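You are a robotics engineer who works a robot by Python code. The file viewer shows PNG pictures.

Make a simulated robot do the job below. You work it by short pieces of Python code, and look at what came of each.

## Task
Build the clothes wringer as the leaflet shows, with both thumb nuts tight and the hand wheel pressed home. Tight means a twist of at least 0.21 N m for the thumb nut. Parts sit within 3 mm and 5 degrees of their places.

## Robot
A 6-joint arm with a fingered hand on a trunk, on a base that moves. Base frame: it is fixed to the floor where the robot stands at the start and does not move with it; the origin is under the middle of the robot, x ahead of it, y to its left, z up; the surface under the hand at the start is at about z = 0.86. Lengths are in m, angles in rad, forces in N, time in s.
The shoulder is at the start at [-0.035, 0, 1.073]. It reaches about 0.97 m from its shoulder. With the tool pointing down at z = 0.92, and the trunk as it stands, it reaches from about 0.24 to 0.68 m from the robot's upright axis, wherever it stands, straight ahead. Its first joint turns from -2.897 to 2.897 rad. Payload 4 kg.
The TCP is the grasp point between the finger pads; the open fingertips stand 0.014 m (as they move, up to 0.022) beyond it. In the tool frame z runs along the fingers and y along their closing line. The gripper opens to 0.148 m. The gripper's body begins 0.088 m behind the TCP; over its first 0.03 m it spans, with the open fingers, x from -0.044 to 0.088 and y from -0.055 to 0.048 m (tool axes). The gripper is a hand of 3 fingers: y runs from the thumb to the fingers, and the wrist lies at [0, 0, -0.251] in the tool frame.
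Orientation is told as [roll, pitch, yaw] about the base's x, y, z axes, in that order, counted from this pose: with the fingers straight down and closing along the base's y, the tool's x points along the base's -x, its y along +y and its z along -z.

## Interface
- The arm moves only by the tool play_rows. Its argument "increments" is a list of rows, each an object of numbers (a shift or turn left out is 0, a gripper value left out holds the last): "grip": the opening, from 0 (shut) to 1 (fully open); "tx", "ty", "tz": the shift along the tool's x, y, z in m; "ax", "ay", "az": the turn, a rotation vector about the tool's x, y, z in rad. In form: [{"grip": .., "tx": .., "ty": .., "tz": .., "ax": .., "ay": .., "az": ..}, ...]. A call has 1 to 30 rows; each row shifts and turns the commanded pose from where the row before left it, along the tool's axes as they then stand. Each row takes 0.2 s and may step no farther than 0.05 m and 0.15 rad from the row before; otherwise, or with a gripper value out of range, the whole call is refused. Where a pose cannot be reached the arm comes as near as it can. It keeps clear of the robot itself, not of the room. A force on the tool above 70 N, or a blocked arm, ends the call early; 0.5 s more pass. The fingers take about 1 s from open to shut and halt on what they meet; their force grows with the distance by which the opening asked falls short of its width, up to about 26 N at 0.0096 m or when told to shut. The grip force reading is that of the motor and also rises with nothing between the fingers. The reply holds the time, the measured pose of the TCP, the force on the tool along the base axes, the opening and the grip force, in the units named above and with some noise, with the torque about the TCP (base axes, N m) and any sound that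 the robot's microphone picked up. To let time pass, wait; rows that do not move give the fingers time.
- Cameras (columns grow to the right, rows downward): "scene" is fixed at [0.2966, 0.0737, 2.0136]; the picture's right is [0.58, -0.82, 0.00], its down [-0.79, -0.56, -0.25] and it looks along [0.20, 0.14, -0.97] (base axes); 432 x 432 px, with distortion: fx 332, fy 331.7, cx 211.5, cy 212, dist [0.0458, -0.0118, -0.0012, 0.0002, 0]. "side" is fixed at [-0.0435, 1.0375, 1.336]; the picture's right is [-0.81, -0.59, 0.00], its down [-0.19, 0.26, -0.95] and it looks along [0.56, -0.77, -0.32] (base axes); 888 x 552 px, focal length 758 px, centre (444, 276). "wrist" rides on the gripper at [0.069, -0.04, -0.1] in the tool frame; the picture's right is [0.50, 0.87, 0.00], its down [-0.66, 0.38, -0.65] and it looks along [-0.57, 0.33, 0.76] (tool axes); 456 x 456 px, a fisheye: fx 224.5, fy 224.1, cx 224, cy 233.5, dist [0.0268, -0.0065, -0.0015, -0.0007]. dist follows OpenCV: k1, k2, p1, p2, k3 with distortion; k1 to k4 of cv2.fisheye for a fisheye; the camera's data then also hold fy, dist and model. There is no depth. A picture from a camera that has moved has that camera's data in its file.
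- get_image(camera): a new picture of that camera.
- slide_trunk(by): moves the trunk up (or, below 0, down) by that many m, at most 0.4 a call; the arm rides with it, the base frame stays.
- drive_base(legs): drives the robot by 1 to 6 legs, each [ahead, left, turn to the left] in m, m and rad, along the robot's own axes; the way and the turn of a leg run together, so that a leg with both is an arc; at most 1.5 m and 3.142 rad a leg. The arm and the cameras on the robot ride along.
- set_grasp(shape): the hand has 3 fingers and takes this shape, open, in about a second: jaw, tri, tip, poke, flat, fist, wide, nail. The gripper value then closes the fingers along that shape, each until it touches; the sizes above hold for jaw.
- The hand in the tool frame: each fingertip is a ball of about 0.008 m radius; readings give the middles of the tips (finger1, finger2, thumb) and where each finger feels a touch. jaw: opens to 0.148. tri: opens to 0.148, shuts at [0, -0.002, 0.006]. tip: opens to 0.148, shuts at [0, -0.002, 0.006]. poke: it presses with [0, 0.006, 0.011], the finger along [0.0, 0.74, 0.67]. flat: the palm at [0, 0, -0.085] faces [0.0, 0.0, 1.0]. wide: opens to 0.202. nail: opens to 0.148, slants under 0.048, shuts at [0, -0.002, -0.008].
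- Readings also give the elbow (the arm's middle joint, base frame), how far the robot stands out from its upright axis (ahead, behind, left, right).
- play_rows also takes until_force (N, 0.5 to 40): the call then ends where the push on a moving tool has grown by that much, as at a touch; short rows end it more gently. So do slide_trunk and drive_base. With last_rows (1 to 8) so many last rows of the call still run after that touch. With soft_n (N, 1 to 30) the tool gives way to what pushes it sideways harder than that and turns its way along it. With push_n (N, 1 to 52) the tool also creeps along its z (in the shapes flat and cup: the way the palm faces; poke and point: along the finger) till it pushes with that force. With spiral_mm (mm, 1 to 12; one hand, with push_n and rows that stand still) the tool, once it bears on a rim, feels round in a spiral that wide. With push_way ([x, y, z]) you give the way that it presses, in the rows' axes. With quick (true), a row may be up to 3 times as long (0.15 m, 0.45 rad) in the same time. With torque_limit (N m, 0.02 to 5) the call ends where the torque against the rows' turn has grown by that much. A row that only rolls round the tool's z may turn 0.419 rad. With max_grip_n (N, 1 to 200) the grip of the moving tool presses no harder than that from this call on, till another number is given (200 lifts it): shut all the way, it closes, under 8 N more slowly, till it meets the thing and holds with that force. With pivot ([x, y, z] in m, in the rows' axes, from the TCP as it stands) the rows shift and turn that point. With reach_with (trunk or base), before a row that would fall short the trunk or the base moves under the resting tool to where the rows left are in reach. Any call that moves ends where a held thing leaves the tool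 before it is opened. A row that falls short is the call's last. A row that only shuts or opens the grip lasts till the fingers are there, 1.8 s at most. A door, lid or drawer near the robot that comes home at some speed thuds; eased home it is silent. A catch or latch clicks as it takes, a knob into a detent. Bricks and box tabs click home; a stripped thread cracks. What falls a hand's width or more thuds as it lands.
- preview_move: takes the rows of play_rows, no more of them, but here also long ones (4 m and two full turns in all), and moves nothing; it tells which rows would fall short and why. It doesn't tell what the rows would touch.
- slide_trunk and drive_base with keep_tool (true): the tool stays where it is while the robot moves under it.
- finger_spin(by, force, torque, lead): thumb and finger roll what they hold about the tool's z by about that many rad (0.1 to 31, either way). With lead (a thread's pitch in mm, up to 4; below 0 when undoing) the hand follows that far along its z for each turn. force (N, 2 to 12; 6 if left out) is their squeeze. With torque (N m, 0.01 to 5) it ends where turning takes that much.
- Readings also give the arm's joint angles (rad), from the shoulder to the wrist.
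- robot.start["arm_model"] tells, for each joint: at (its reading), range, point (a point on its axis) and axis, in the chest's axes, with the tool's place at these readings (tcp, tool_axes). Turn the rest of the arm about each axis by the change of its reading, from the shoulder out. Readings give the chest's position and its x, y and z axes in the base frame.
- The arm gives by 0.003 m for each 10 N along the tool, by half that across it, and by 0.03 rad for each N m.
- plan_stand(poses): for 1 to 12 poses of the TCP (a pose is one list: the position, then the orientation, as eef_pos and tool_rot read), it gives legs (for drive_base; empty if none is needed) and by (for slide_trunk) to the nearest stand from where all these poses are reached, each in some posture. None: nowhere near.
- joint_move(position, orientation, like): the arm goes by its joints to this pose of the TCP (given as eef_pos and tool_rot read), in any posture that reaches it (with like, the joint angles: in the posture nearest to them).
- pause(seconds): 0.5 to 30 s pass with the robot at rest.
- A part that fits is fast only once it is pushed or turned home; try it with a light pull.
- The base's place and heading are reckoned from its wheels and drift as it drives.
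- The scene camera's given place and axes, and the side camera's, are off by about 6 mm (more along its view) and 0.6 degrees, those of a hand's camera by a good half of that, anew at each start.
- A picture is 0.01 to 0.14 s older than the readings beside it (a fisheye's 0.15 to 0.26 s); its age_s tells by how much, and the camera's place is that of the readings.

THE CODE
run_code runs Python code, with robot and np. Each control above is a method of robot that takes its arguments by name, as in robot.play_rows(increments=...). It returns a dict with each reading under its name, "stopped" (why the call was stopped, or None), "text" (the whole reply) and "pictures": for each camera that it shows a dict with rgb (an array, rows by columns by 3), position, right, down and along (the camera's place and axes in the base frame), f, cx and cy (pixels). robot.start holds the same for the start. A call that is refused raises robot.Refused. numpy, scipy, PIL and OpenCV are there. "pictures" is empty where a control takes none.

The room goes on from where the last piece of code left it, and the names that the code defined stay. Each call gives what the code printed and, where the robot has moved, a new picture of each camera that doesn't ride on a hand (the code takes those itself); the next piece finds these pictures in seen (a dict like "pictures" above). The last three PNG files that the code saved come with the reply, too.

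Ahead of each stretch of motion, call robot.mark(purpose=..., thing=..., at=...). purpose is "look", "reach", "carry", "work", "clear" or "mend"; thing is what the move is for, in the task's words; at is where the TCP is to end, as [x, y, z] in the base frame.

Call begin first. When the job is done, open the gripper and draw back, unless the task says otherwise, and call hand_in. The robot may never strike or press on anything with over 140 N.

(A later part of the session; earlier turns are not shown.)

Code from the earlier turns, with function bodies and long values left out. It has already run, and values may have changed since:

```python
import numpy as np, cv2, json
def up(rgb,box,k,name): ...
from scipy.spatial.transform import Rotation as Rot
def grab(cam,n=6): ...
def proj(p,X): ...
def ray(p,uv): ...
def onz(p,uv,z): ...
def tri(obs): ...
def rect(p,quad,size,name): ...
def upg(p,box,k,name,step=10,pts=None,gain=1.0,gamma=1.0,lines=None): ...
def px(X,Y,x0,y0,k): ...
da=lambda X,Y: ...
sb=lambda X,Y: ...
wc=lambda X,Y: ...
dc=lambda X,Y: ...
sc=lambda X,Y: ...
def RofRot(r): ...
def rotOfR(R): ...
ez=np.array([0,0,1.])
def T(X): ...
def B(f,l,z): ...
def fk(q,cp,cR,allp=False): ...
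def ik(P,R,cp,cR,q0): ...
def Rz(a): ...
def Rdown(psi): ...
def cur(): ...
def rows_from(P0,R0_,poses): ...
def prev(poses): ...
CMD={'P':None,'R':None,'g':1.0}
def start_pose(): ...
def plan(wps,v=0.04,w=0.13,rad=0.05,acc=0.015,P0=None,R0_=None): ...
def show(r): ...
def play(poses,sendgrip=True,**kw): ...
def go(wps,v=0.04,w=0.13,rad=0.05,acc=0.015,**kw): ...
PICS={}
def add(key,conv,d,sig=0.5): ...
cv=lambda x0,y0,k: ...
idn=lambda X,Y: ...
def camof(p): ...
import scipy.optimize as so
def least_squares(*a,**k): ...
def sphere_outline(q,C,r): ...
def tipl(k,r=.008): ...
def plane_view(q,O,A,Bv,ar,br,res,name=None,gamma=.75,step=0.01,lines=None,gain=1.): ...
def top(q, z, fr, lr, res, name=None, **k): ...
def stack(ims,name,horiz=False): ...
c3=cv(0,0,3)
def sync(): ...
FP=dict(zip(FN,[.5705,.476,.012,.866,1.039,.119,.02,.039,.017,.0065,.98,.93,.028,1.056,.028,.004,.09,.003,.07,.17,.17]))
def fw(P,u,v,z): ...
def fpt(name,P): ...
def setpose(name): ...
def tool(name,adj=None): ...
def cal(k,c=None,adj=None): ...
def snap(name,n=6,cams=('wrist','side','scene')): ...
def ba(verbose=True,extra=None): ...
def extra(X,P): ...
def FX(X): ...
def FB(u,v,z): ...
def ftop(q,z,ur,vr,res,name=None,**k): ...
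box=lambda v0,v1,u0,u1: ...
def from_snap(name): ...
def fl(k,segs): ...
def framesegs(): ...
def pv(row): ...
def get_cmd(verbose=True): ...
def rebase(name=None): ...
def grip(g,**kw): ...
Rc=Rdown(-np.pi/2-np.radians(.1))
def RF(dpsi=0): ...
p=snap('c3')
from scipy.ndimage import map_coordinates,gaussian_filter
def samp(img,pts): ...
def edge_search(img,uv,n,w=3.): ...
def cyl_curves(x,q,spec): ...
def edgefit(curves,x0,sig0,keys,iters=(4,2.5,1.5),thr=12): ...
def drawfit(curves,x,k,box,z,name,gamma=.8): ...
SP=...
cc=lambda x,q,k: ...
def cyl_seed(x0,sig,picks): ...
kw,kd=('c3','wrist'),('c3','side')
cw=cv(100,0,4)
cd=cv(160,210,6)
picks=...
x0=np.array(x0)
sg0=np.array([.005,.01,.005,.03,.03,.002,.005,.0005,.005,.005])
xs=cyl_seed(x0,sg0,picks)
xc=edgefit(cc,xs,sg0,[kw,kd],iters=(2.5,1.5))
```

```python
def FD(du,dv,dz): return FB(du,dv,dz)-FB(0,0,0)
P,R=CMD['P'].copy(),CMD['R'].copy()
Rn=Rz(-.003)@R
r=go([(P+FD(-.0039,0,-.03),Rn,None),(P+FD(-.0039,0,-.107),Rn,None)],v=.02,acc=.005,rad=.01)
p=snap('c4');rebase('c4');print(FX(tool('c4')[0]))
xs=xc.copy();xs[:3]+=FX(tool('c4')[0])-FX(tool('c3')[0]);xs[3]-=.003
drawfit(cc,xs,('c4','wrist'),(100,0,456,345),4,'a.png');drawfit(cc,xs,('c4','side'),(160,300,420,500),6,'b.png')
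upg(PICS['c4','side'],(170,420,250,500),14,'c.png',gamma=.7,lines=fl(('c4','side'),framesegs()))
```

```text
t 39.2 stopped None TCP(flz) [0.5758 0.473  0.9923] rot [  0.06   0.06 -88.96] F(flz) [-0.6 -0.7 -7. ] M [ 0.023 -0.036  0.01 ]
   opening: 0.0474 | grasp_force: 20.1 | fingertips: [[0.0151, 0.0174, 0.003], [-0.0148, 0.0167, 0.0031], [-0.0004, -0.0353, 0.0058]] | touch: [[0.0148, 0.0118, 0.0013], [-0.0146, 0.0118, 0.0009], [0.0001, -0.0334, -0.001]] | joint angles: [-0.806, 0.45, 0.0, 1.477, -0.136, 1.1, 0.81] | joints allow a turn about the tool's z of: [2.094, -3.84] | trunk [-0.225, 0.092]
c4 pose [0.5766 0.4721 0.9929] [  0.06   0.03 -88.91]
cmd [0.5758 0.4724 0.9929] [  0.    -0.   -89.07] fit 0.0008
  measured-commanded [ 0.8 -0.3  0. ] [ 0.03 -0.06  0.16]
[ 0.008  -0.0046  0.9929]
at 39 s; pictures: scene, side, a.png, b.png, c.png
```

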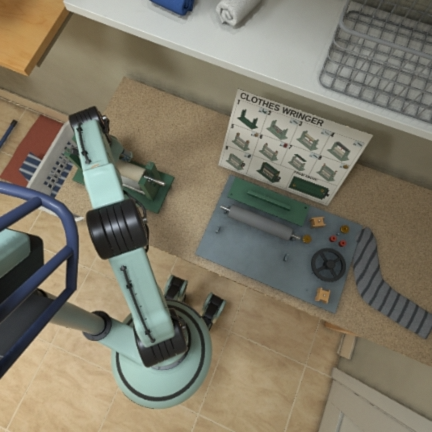

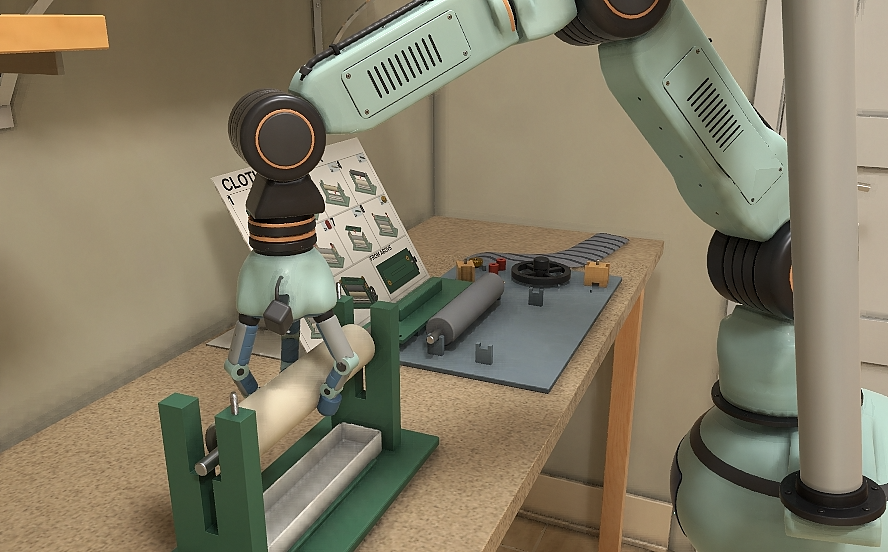

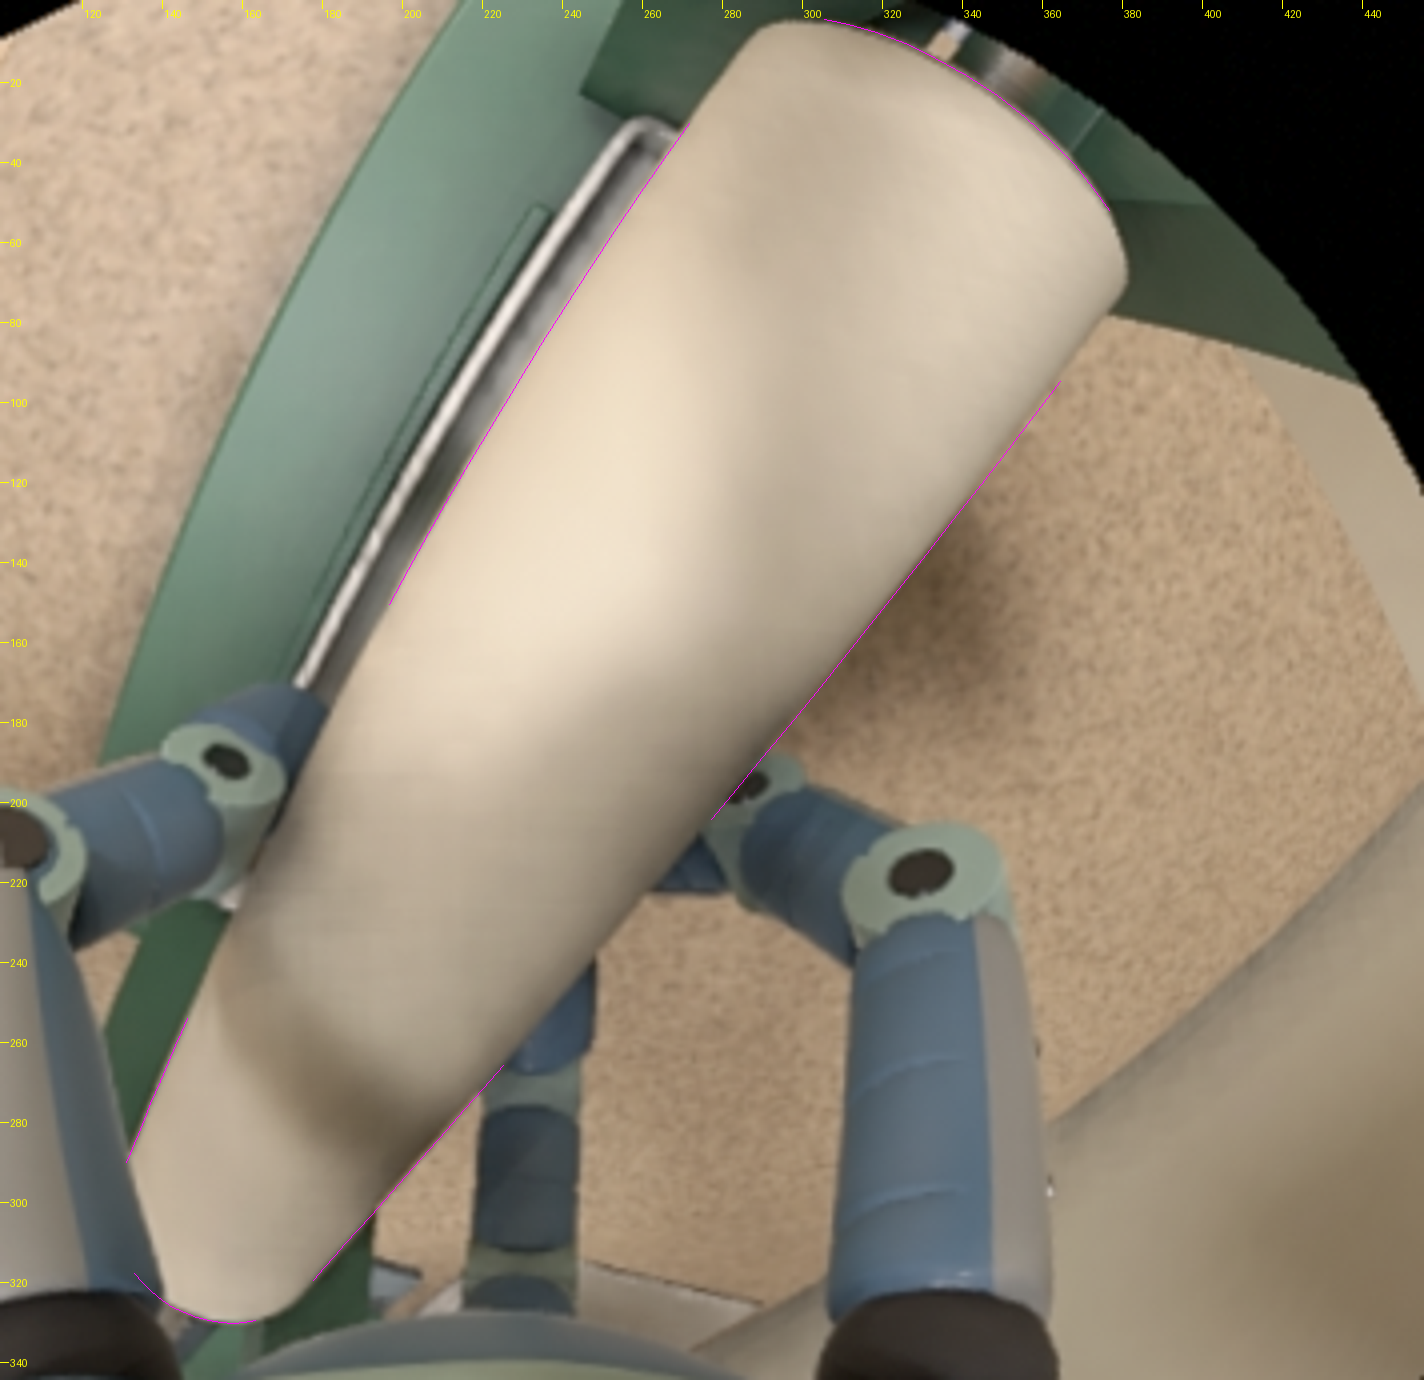

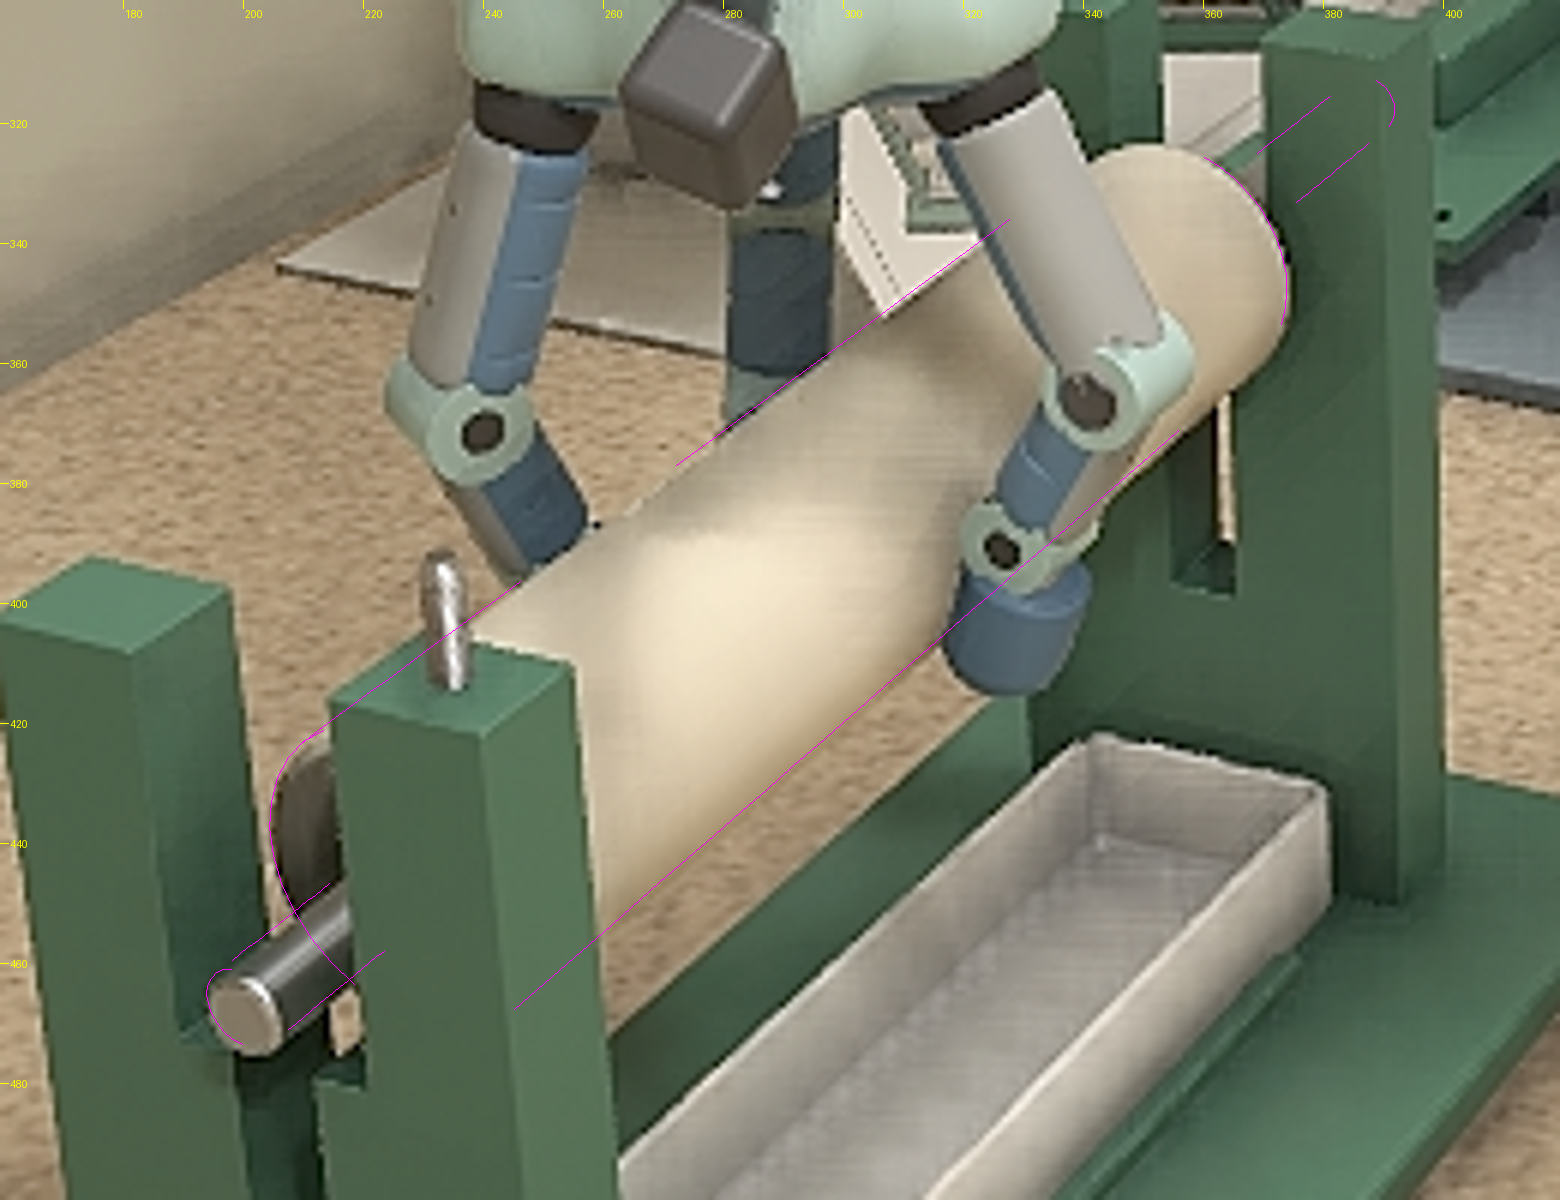

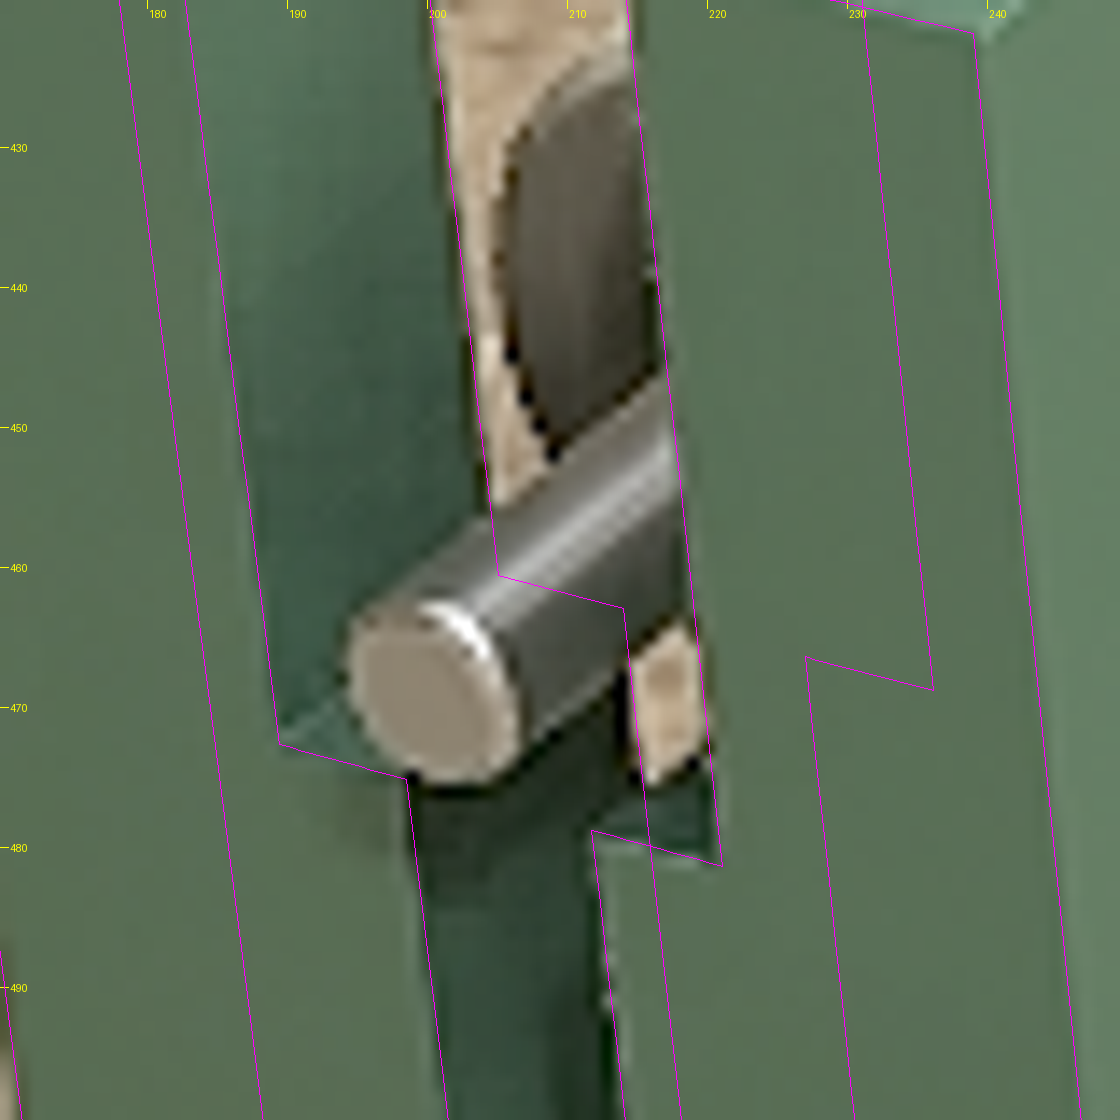

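```python
add(('c4','side'),cv(160,300,6),{'T:cam':(722,126),'T:c4a':(482,432),'T:c4c':(1088,400),'T:c4d':(1002,550)},.4)
add(('c4','wrist'),cv(100,0,4),{'T:c4a':(921,873),'T:c4d':(227,762),'F:-W,a,zb':(580,93),'F:-ri-rw/2,rl,zb+rh':(541,207)},.6)
add(('c3','side'),cv(140,170,5),{'T:cam':(622,76),'T:c4a':(422,441),'T:c4c':(954,416),'T:c4d':(881,561)},.5)
add(('c3','wrist'),cv(100,0,4),{'T:c4a':(923,872),'T:c4d':(226,762),'F:-W,a,zb':(541,146),'F:-W,a,zt':(592,6),'F:-ri-rw/2,rl,zb+rh':(519,221),'F:-W,-a-t,zt':(97,1006)},.6)
add(('c3','wrist'),c3,{'T:c4c':(301,628)},.6)
ba(verbose=['T:cam'],extra=extra)
print(FX(tool('c4')[0]))
SP4={'wrist':SP['wrist'],'side':[('sil','R',(-1,0.0,.085)),('sil','R',(1,-.06,.0)),('sil','R',(1,.02,.06)),('sil','R',(-1,-.1,-.05)),('end','R',('L',-20,40)),('end','R',('R',80,200)),('sil','a',(1,.118,.14)),('sil','a',(-1,.12,.14)),('end','a',('aL',-150,60))]}
c4=lambda x,q,k:cyl_curves(x,q,SP4[k[1]])
sg1=np.array([.003,.003,.003,.02,.02,.0003,.0005,.0003,.001,.002])
x4=edgefit(c4,xs,sg1,[('c4','wrist'),('c4','side')],iters=(2.5,1.5))
x4w=edgefit(c4,x4,sg1*[1,1,.1,1,.1,.1,.1,.1,1,1],[('c4','wrist')],iters=(1.5,))
x4s=edgefit(c4,x4,sg1*[1,1,.1,1,.1,.1,.1,.1,1,1],[('c4','side')],iters=(1.5,))
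drawfit(c4,x4,('c4','side'),(160,300,420,500),6,'b.png')
```

```text
rms 0.71
wrist [ 2.1 -0.4 -2.2 -5.4 -2.5  2.2] sd [0.4 1.7 1.9 1.3 1.2 1.2]
side [ 9.3  5.1  1.3 -4.1 -6.4 -1.6] sd [1.2 2.4 1.8 1.  1.1 1.2]
scene [-5.9  2.4  6.7  3.2 -3.4 -6.7] sd [4.2 3.8 2.7 3.3 3.4 1.3]
cf=568.5(0.6) cl=476.9(0.8) yaw=19.0(1.2) zb=867.8(2.5) zt=1039.0(2.4) a=118.2(0.3) t=19.2(0.2) W=39.5(0.2) w1=15.8(0.1) w2=6.6(0.1) zs=980.1(2.5) z0=926.1(2.5) sf=28.1(0.3) zst=1057.9(2.5) ri=29.8(0.4) rw=3.9(0.7) rl=89.0(0.4) rh=4.5(0.6) pw=73.4(0.5) pl=167.1(2.0) pr=167.8(0.9)
T:cam [ 0.0869 -0.051  -0.1095] [1.2 0.8 2.5]
  big ('c3', 'side') T:cam [-0.1  1.4]
  big ('c3', 'wrist') F:-W,-a-t,zt [-0.3  1.2]
  big ('s1', 'wrist') bar_RF [ 0.1 -1.6]
  big ('t3', 'side') T:cam [0.  1.2]
  big ('t4', 'wrist') F:-W,a,zt [-1.4  0.2]
  big ('t4', 'wrist') blk2_pin [-0.1 -1.6]
  big ('t7', 'wrist') F:-w2,-a-t,z0 [-1.3 -0.4]
[ 0.0077 -0.0048  0.9929]
fit [ -0.3  -1.4 993.3   1.5 -19.2  23.9 109.1   6.  143.7 188.1] sd [0.1 0.2 0.1 0.8 1.2 0.1 0.2 0.1 0.4 2. ] med 0.46
fit [ -0.3  -1.3 993.4   1.5 -21.7  23.9 109.1   6.  143.7 188.1] sd [0.1 0.2 0.1 0.8 2.1 0.  0.  0.  1.  2. ] med 0.29
fit [ -0.3  -1.5 993.2   0.9 -18.1  23.9 109.1   6.  143.8 188.1] sd [0.4 0.5 0.3 1.6 1.5 0.  0.1 0.  0.4 2. ] med 0.37
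at 39 s; pictures: b.png
```

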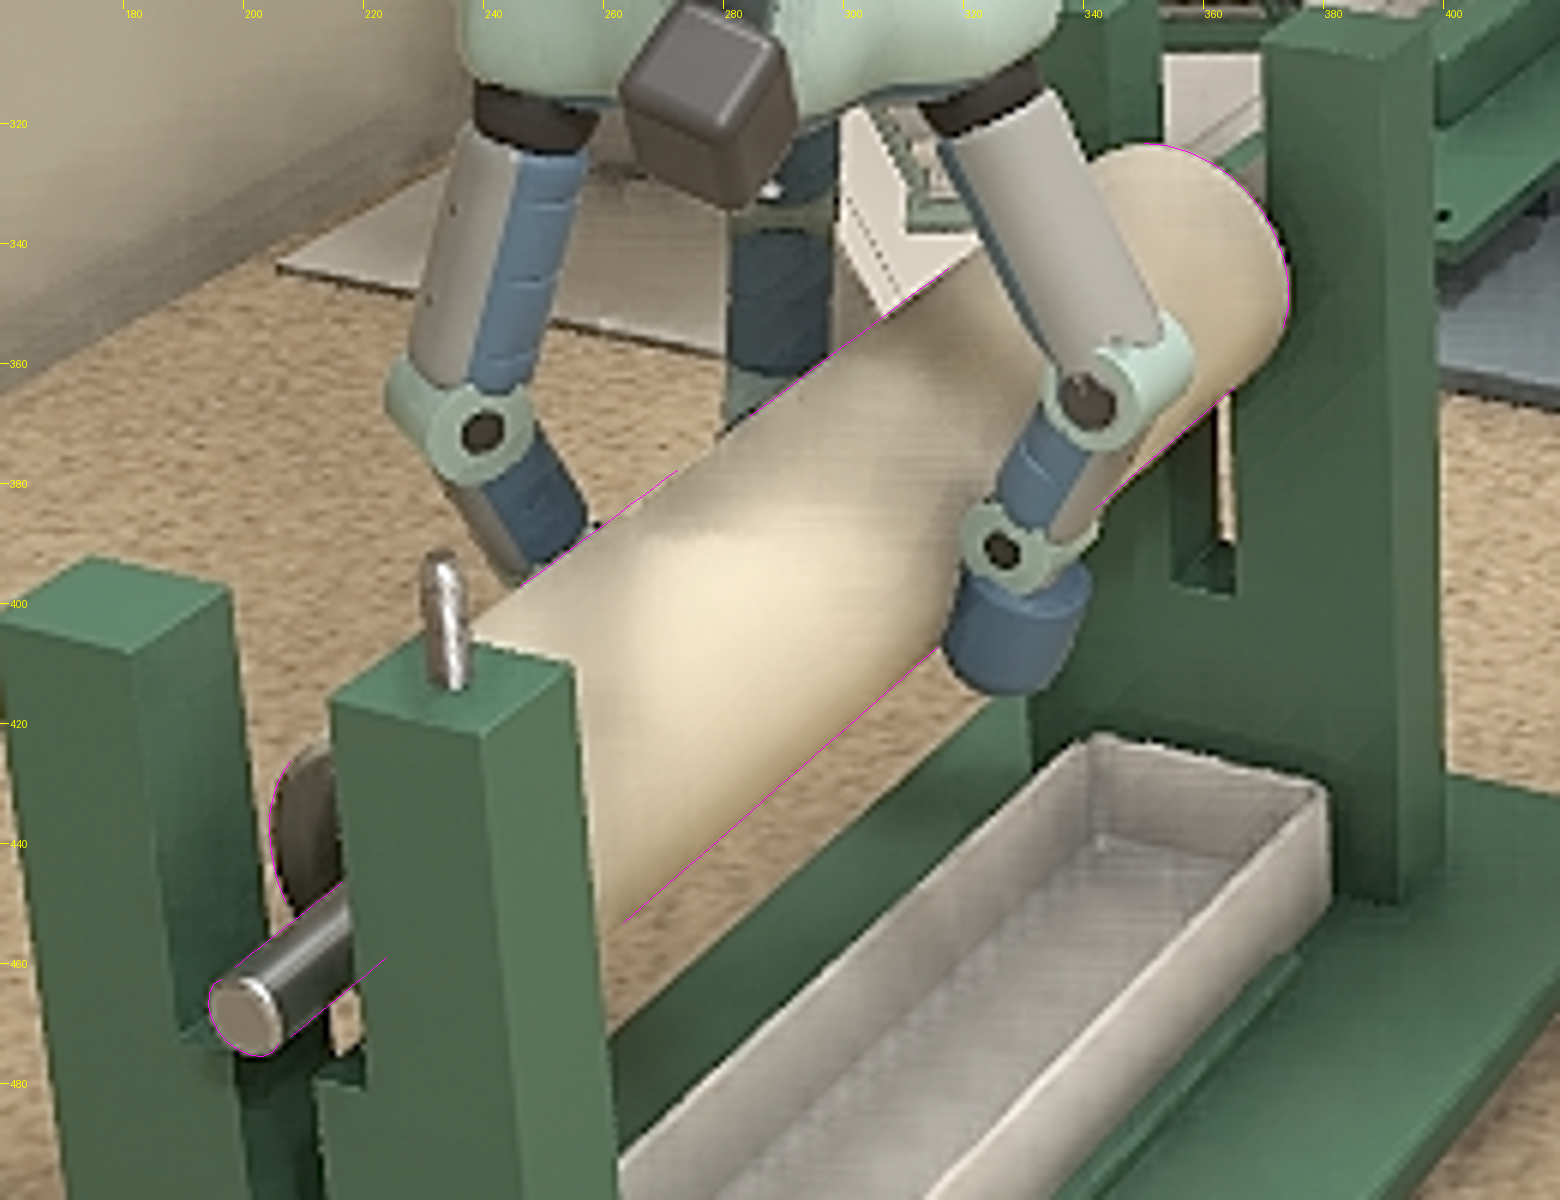

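```python
UU=FD(1,0,0);VV=FD(0,1,0)
def Rax(a,t): return Rot.from_rotvec(np.array(a)*t).as_matrix()
P,R=CMD['P'].copy(),CMD['R'].copy()
Rn=Rax(UU,.017)@Rz(-.001)@R
r=go([(P+FD(.0003,.001,-.005),Rn,None),(P+FD(.0003,.0015,-.066),Rn,None)],v=.005,acc=.004,rad=.002,until_force=6)
p=snap('c5');rebase('c5');print(FX(tool('c5')[0]))
xs=x4.copy();xs[:3]+=FX(tool('c5')[0])-FX(tool('c4')[0]);xs[4]=0
x5=edgefit(c4,xs,sg1,[('c5','wrist'),('c5','side')],iters=(3,2,1.5))
drawfit(c4,x5,('c5','side'),(160,352,420,552),6,'b.png')
```

```text
t 42.8 stopped stopped in row 15: the force on the tool changed by as much as was asked; the commanded pose now lies on the row's line, as far along as the tool got TCP(flz) [0.576  0.4746 0.9313] rot [ -0.17   0.74 -89.42] F(flz) [-0.7 -0.7 -4.3] M [ 0.042 -0.04   0.01 ]
   opening: 0.0472 | grasp_force: 19.9 | fingertips: [[0.0149, 0.0166, 0.0017], [-0.0142, 0.0167, 0.0023], [-0.0004, -0.0353, 0.0058]] | touch: [[0.0148, 0.012, 0.0006], [-0.0144, 0.0118, 0.0015], [-0.0002, -0.0332, -0.0021]] | joint angles: [-0.789, 0.52, 0.0, 1.543, -0.133, 0.955, 0.815] | joints allow a turn about the tool's z of: [2.094, -3.84] | stopped in row 15: the force on the tool changed by as much as was asked; the commanded pose now lies on the row's line, as far along as the tool got | trunk [-0.225, 0.092]
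c5 pose [0.5768 0.4741 0.9311] [ -0.13   0.77 -89.41]
cmd [0.5761 0.474  0.9316] [  0.     0.97 -89.14] fit 0.0012
  measured-commanded [ 0.7  0.2 -0.5] [-0.2   0.13 -0.28]
[ 0.0082 -0.0029  0.9311]
fit [  0.3   1.1 932.4  -3.5  -5.   24.  108.7   3.9 145.1 188.1] sd [0.1 0.2 0.1 0.9 1.5 0.  0.2 0.2 0.4 2. ] med 0.37
at 43 s; pictures: scene, side, b.png
```

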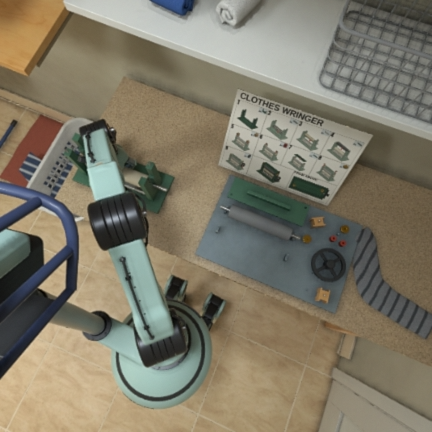

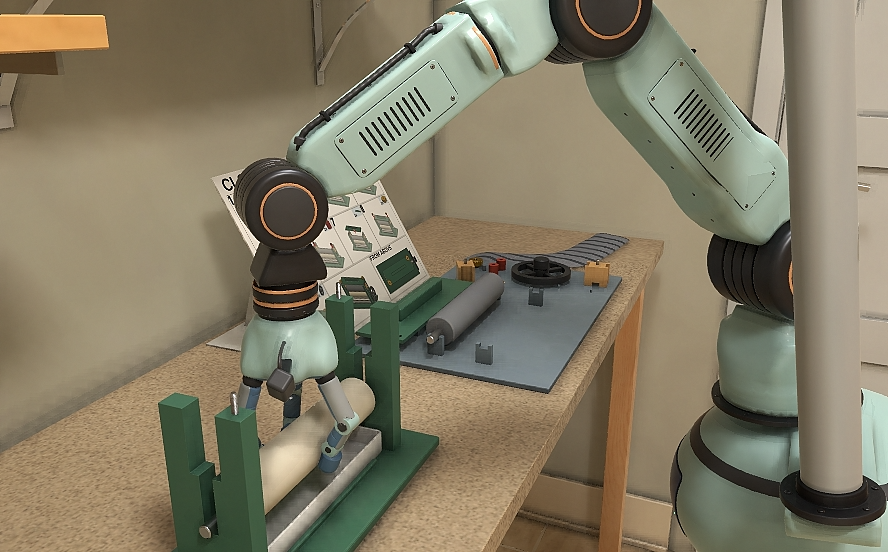

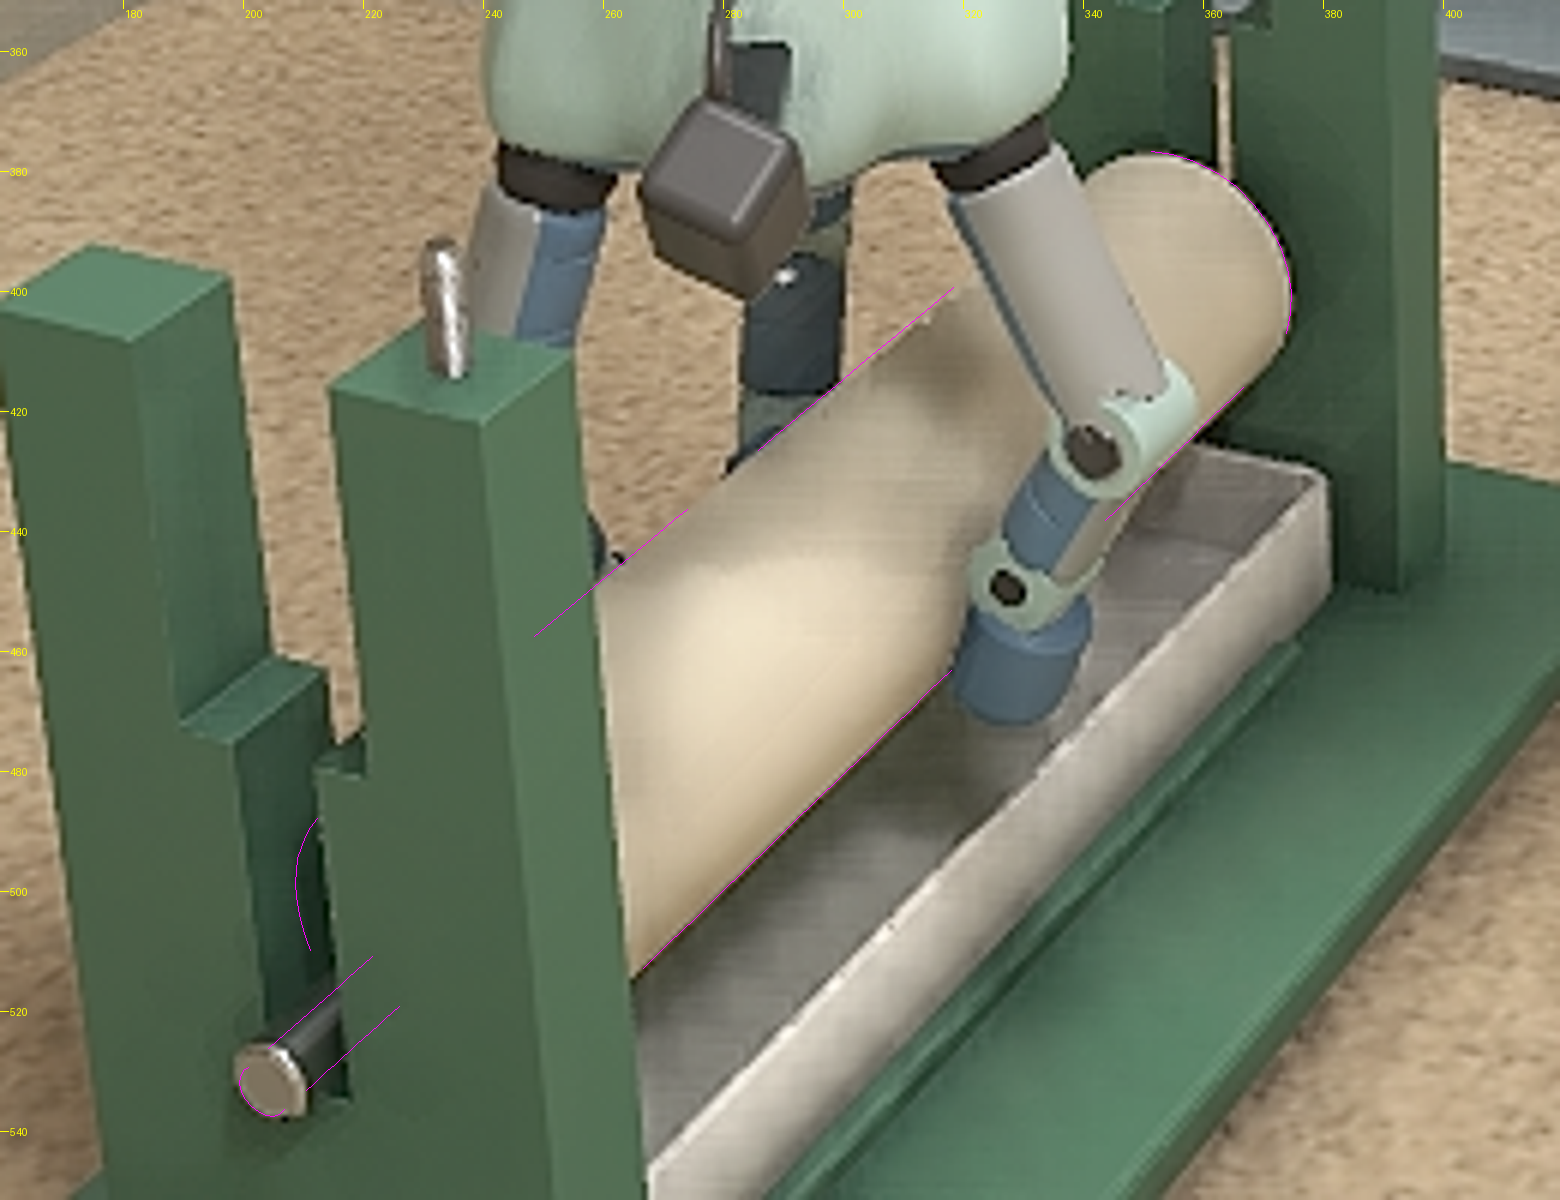

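```python
robot.mark(purpose='clear',thing='cream roller',at=list(FB(.008,-.003,1.09)))
grip(.55)
P,R=rebase()
robot.mark(purpose='reach',thing='grey roller',at=list(B(.609,-.036,.896)))
Rc=Rdown(-np.pi/2)
r=go([(FB(.008,-.003,1.10),RF(),None),(B(.59,.22,1.10),Rc,None),(B(.609,-.036,1.02),Rc,None),(B(.609,-.036,.94),Rc,None)],v=.045,rad=.06)
p=snap('g1');rebase('g1')
upg(p,(0,0,456,456),3,'c.png',step=20,gamma=.7)
stack([top(('g1','wrist'),.8928,(.56,.68),(.13,-.24),.00025),top(('g1','wrist'),.880,(.62,.75),(.13,-.24),.00025)],'a.png')
```

```text
t 44.0 stopped None TCP(flz) [0.5764 0.4744 0.9312] rot [ -0.11   0.86 -89.53] F(flz) [ 0.5  0.2 -0.7] M [0. 0. 0.]
   mean force: [-0.08, -0.43, -0.91] | opening: 0.0827 | grasp_force: 0.1 | fingertips: [[0.0428, 0.0244, 0.0063], [-0.0424, 0.0245, 0.0053], [-0.0002, -0.0494, 0.0058]] | joint angles: [-0.789, 0.52, 0.0, 1.545, -0.131, 0.955, 0.815] | joints allow a turn about the tool's z of: [2.094, -3.84] | trunk [-0.225, 0.092]
cmd [0.5758 0.474  0.9315] [  0.     0.97 -89.13] fit 0.0009
t 48.5 stopped None TCP(flz) [ 0.6092 -0.0323  0.9384] rot [  0.11  -0.06 -90.22] F(flz) [-0.1 -0.3 -0.8] M [ 0.002  0.01  -0.04 ]
   opening: 0.0825 | grasp_force: 0.0 | fingertips: [[0.0428, 0.0244, 0.0063], [-0.0424, 0.0245, 0.0053], [-0.0002, -0.0494, 0.0058]] | joint angles: [0.269, 0.265, 0.0, 1.894, 0.059, 0.819, -0.335] | joints allow a turn about the tool's z of: [3.316, -2.618] | trunk [-0.225, 0.092]
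g1 pose [ 0.6095 -0.0327  0.9386] [  0.1   -0.07 -90.2 ]
cmd [ 0.6092 -0.0359  0.9399] [  0.     0.01 -90.  ] fit 0.001
  measured-commanded [ 0.3  3.2 -1.3] [-0.07 -0.09 -0.2 ]
at 48 s; pictures: scene, side, c.png, a.png
```

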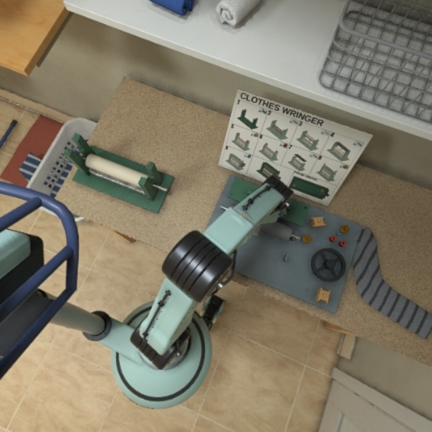

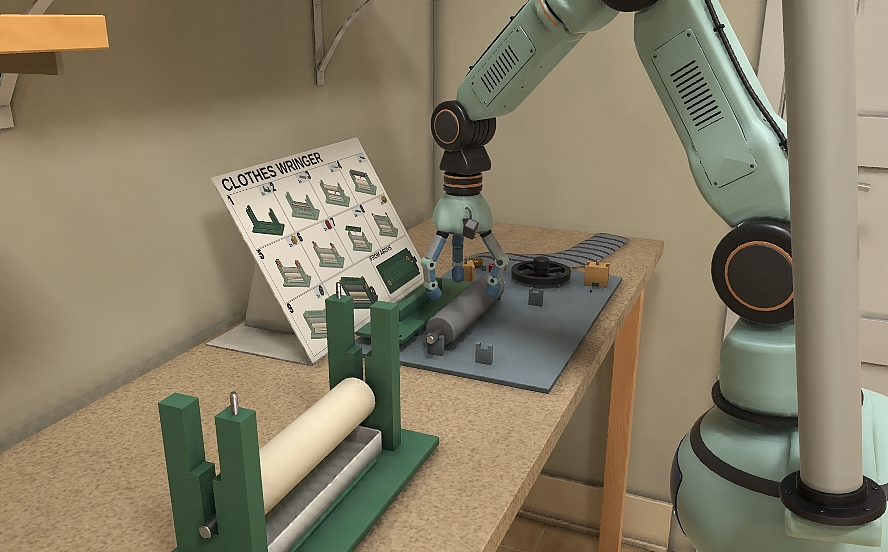

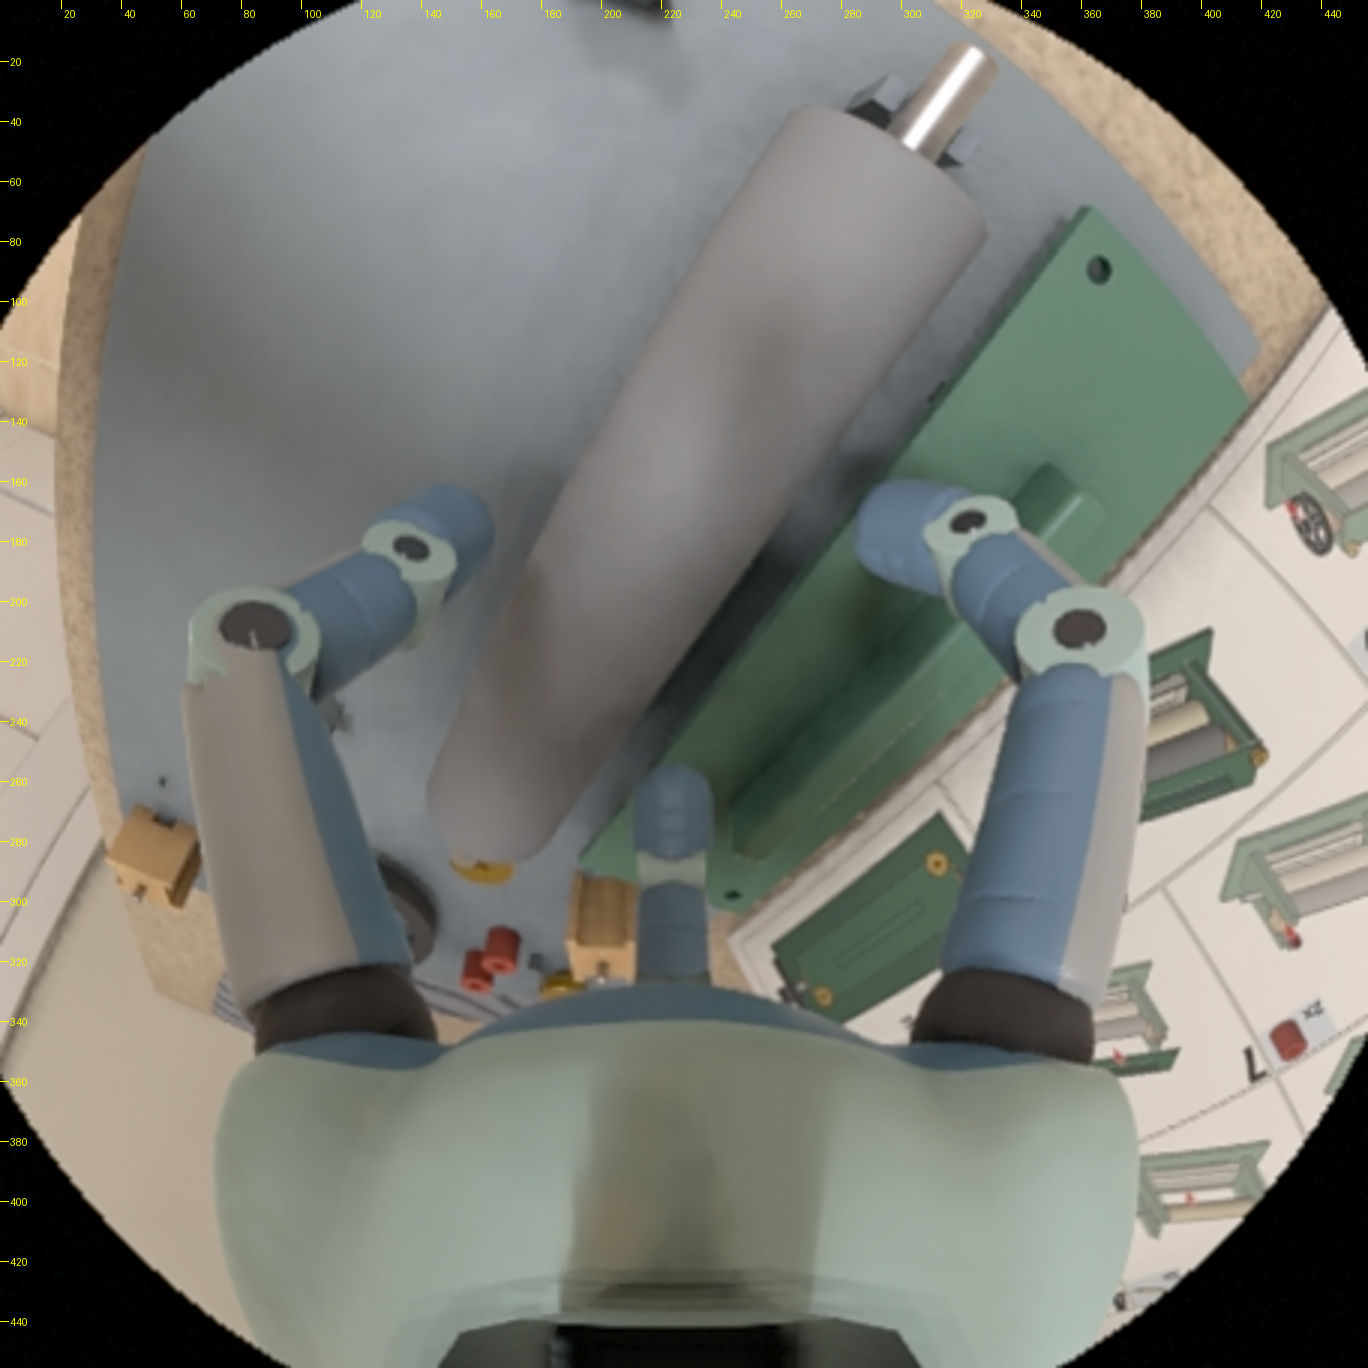

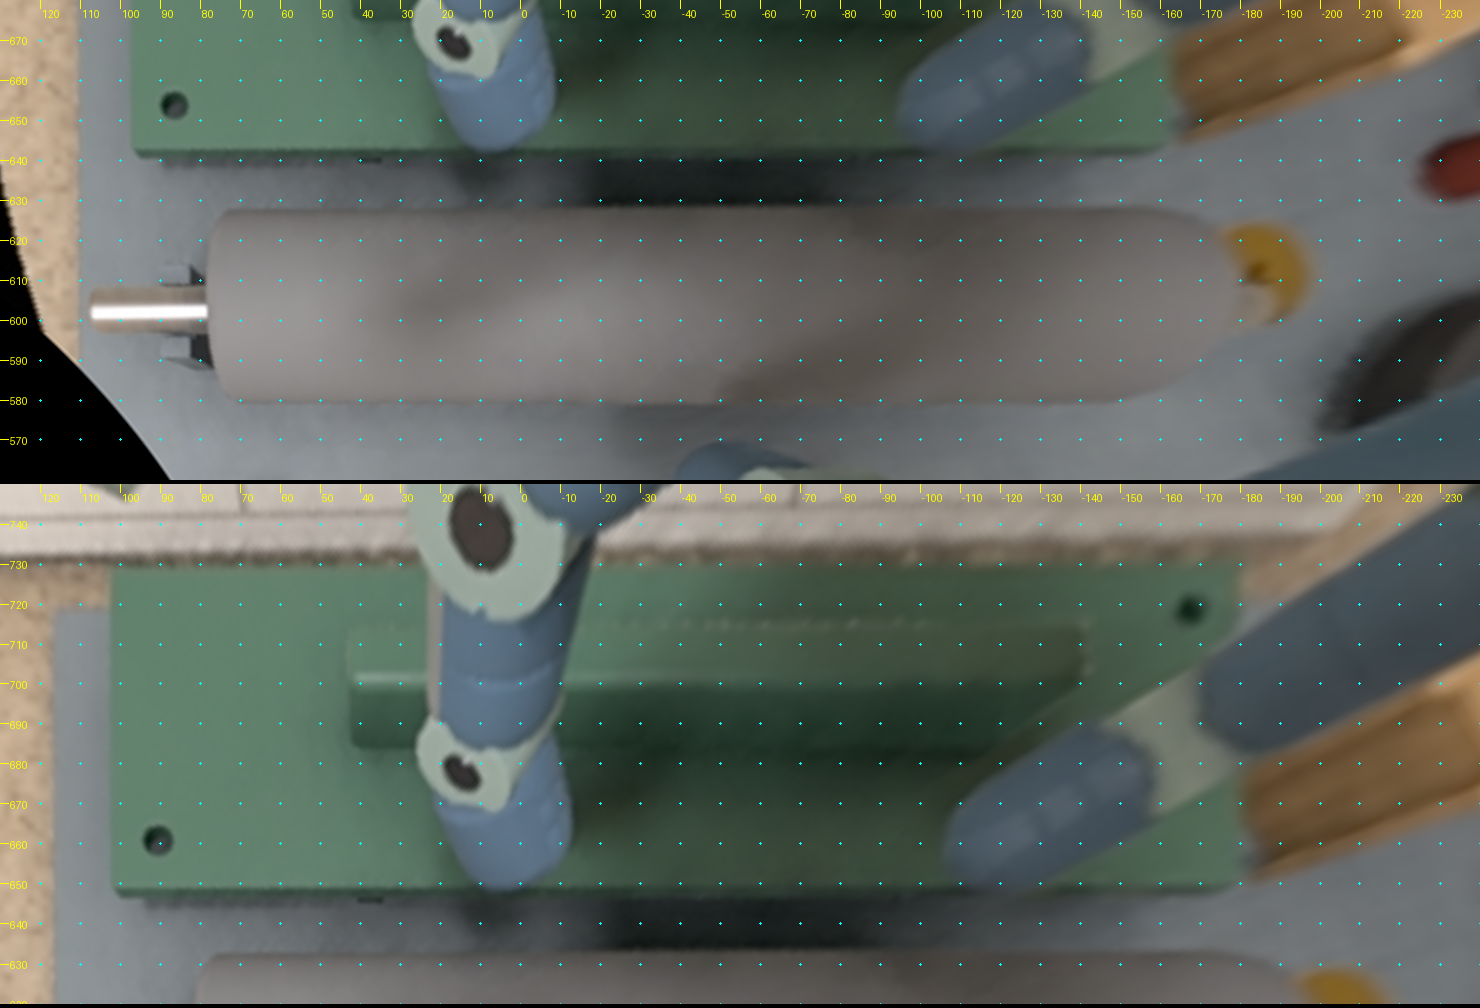

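```python
r=go([(B(.612,-.037,.92),Rc,None),(B(.612,-.037,.8955),Rc,None)],v=.012,acc=.008,rad=.005)
if not r['stopped']: grip(0.2,max_grip_n=20)
p=snap('g2');rebase('g2')
upg(p,(0,0,456,456),3,'c.png',step=20,gamma=.7)
```

```text
t 49.7 stopped None TCP(flz) [ 0.6126 -0.0337  0.8956] rot [  0.11  -0.06 -90.22] F(flz) [ 0.6 -0.2 -0.3] M [ 0.039 -0.009  0.   ]
   opening: 0.0825 | grasp_force: 0.0 | fingertips: [[0.0428, 0.0244, 0.0063], [-0.0424, 0.0245, 0.0053], [-0.0002, -0.0494, 0.0058]] | joint angles: [0.265, 0.347, 0.0, 1.911, 0.066, 0.721, -0.34] | joints allow a turn about the tool's z of: [3.316, -2.618] | trunk [-0.225, 0.092]
t 51.5 stopped None TCP(flz) [ 0.6125 -0.0353  0.8964] rot [  0.17  -0.06 -90.22] F(flz) [ 0.  -0.8 -1.5] M [ 0.012 -0.085 -0.02 ]
   mean force: [0.14, 0.05, -0.23] | opening: 0.05 | grasp_force: 19.8 | fingertips: [[0.0159, 0.0156, 0.0032], [-0.016, 0.0159, 0.0035], [0.0003, -0.0369, 0.0054]] | touch: [[0.0154, 0.0108, 0.0019], [-0.0161, 0.0114, 0.0008], [-0.0002, -0.0342, -0.0008]] | joint angles: [0.269, 0.344, 0.0, 1.913, 0.068, 0.719, -0.344] | joints allow a turn about the tool's z of: [3.316, -2.618] | trunk [-0.225, 0.092]
g2 pose [ 0.613  -0.0358  0.8967] [  0.18  -0.08 -90.2 ]
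cmd [ 0.6121 -0.0366  0.8963] [ -0.  -0. -90.] fit 0.0008
  measured-commanded [1.  0.8 0.4] [-0.08 -0.18 -0.2 ]
at 52 s; pictures: scene, side, c.png
```

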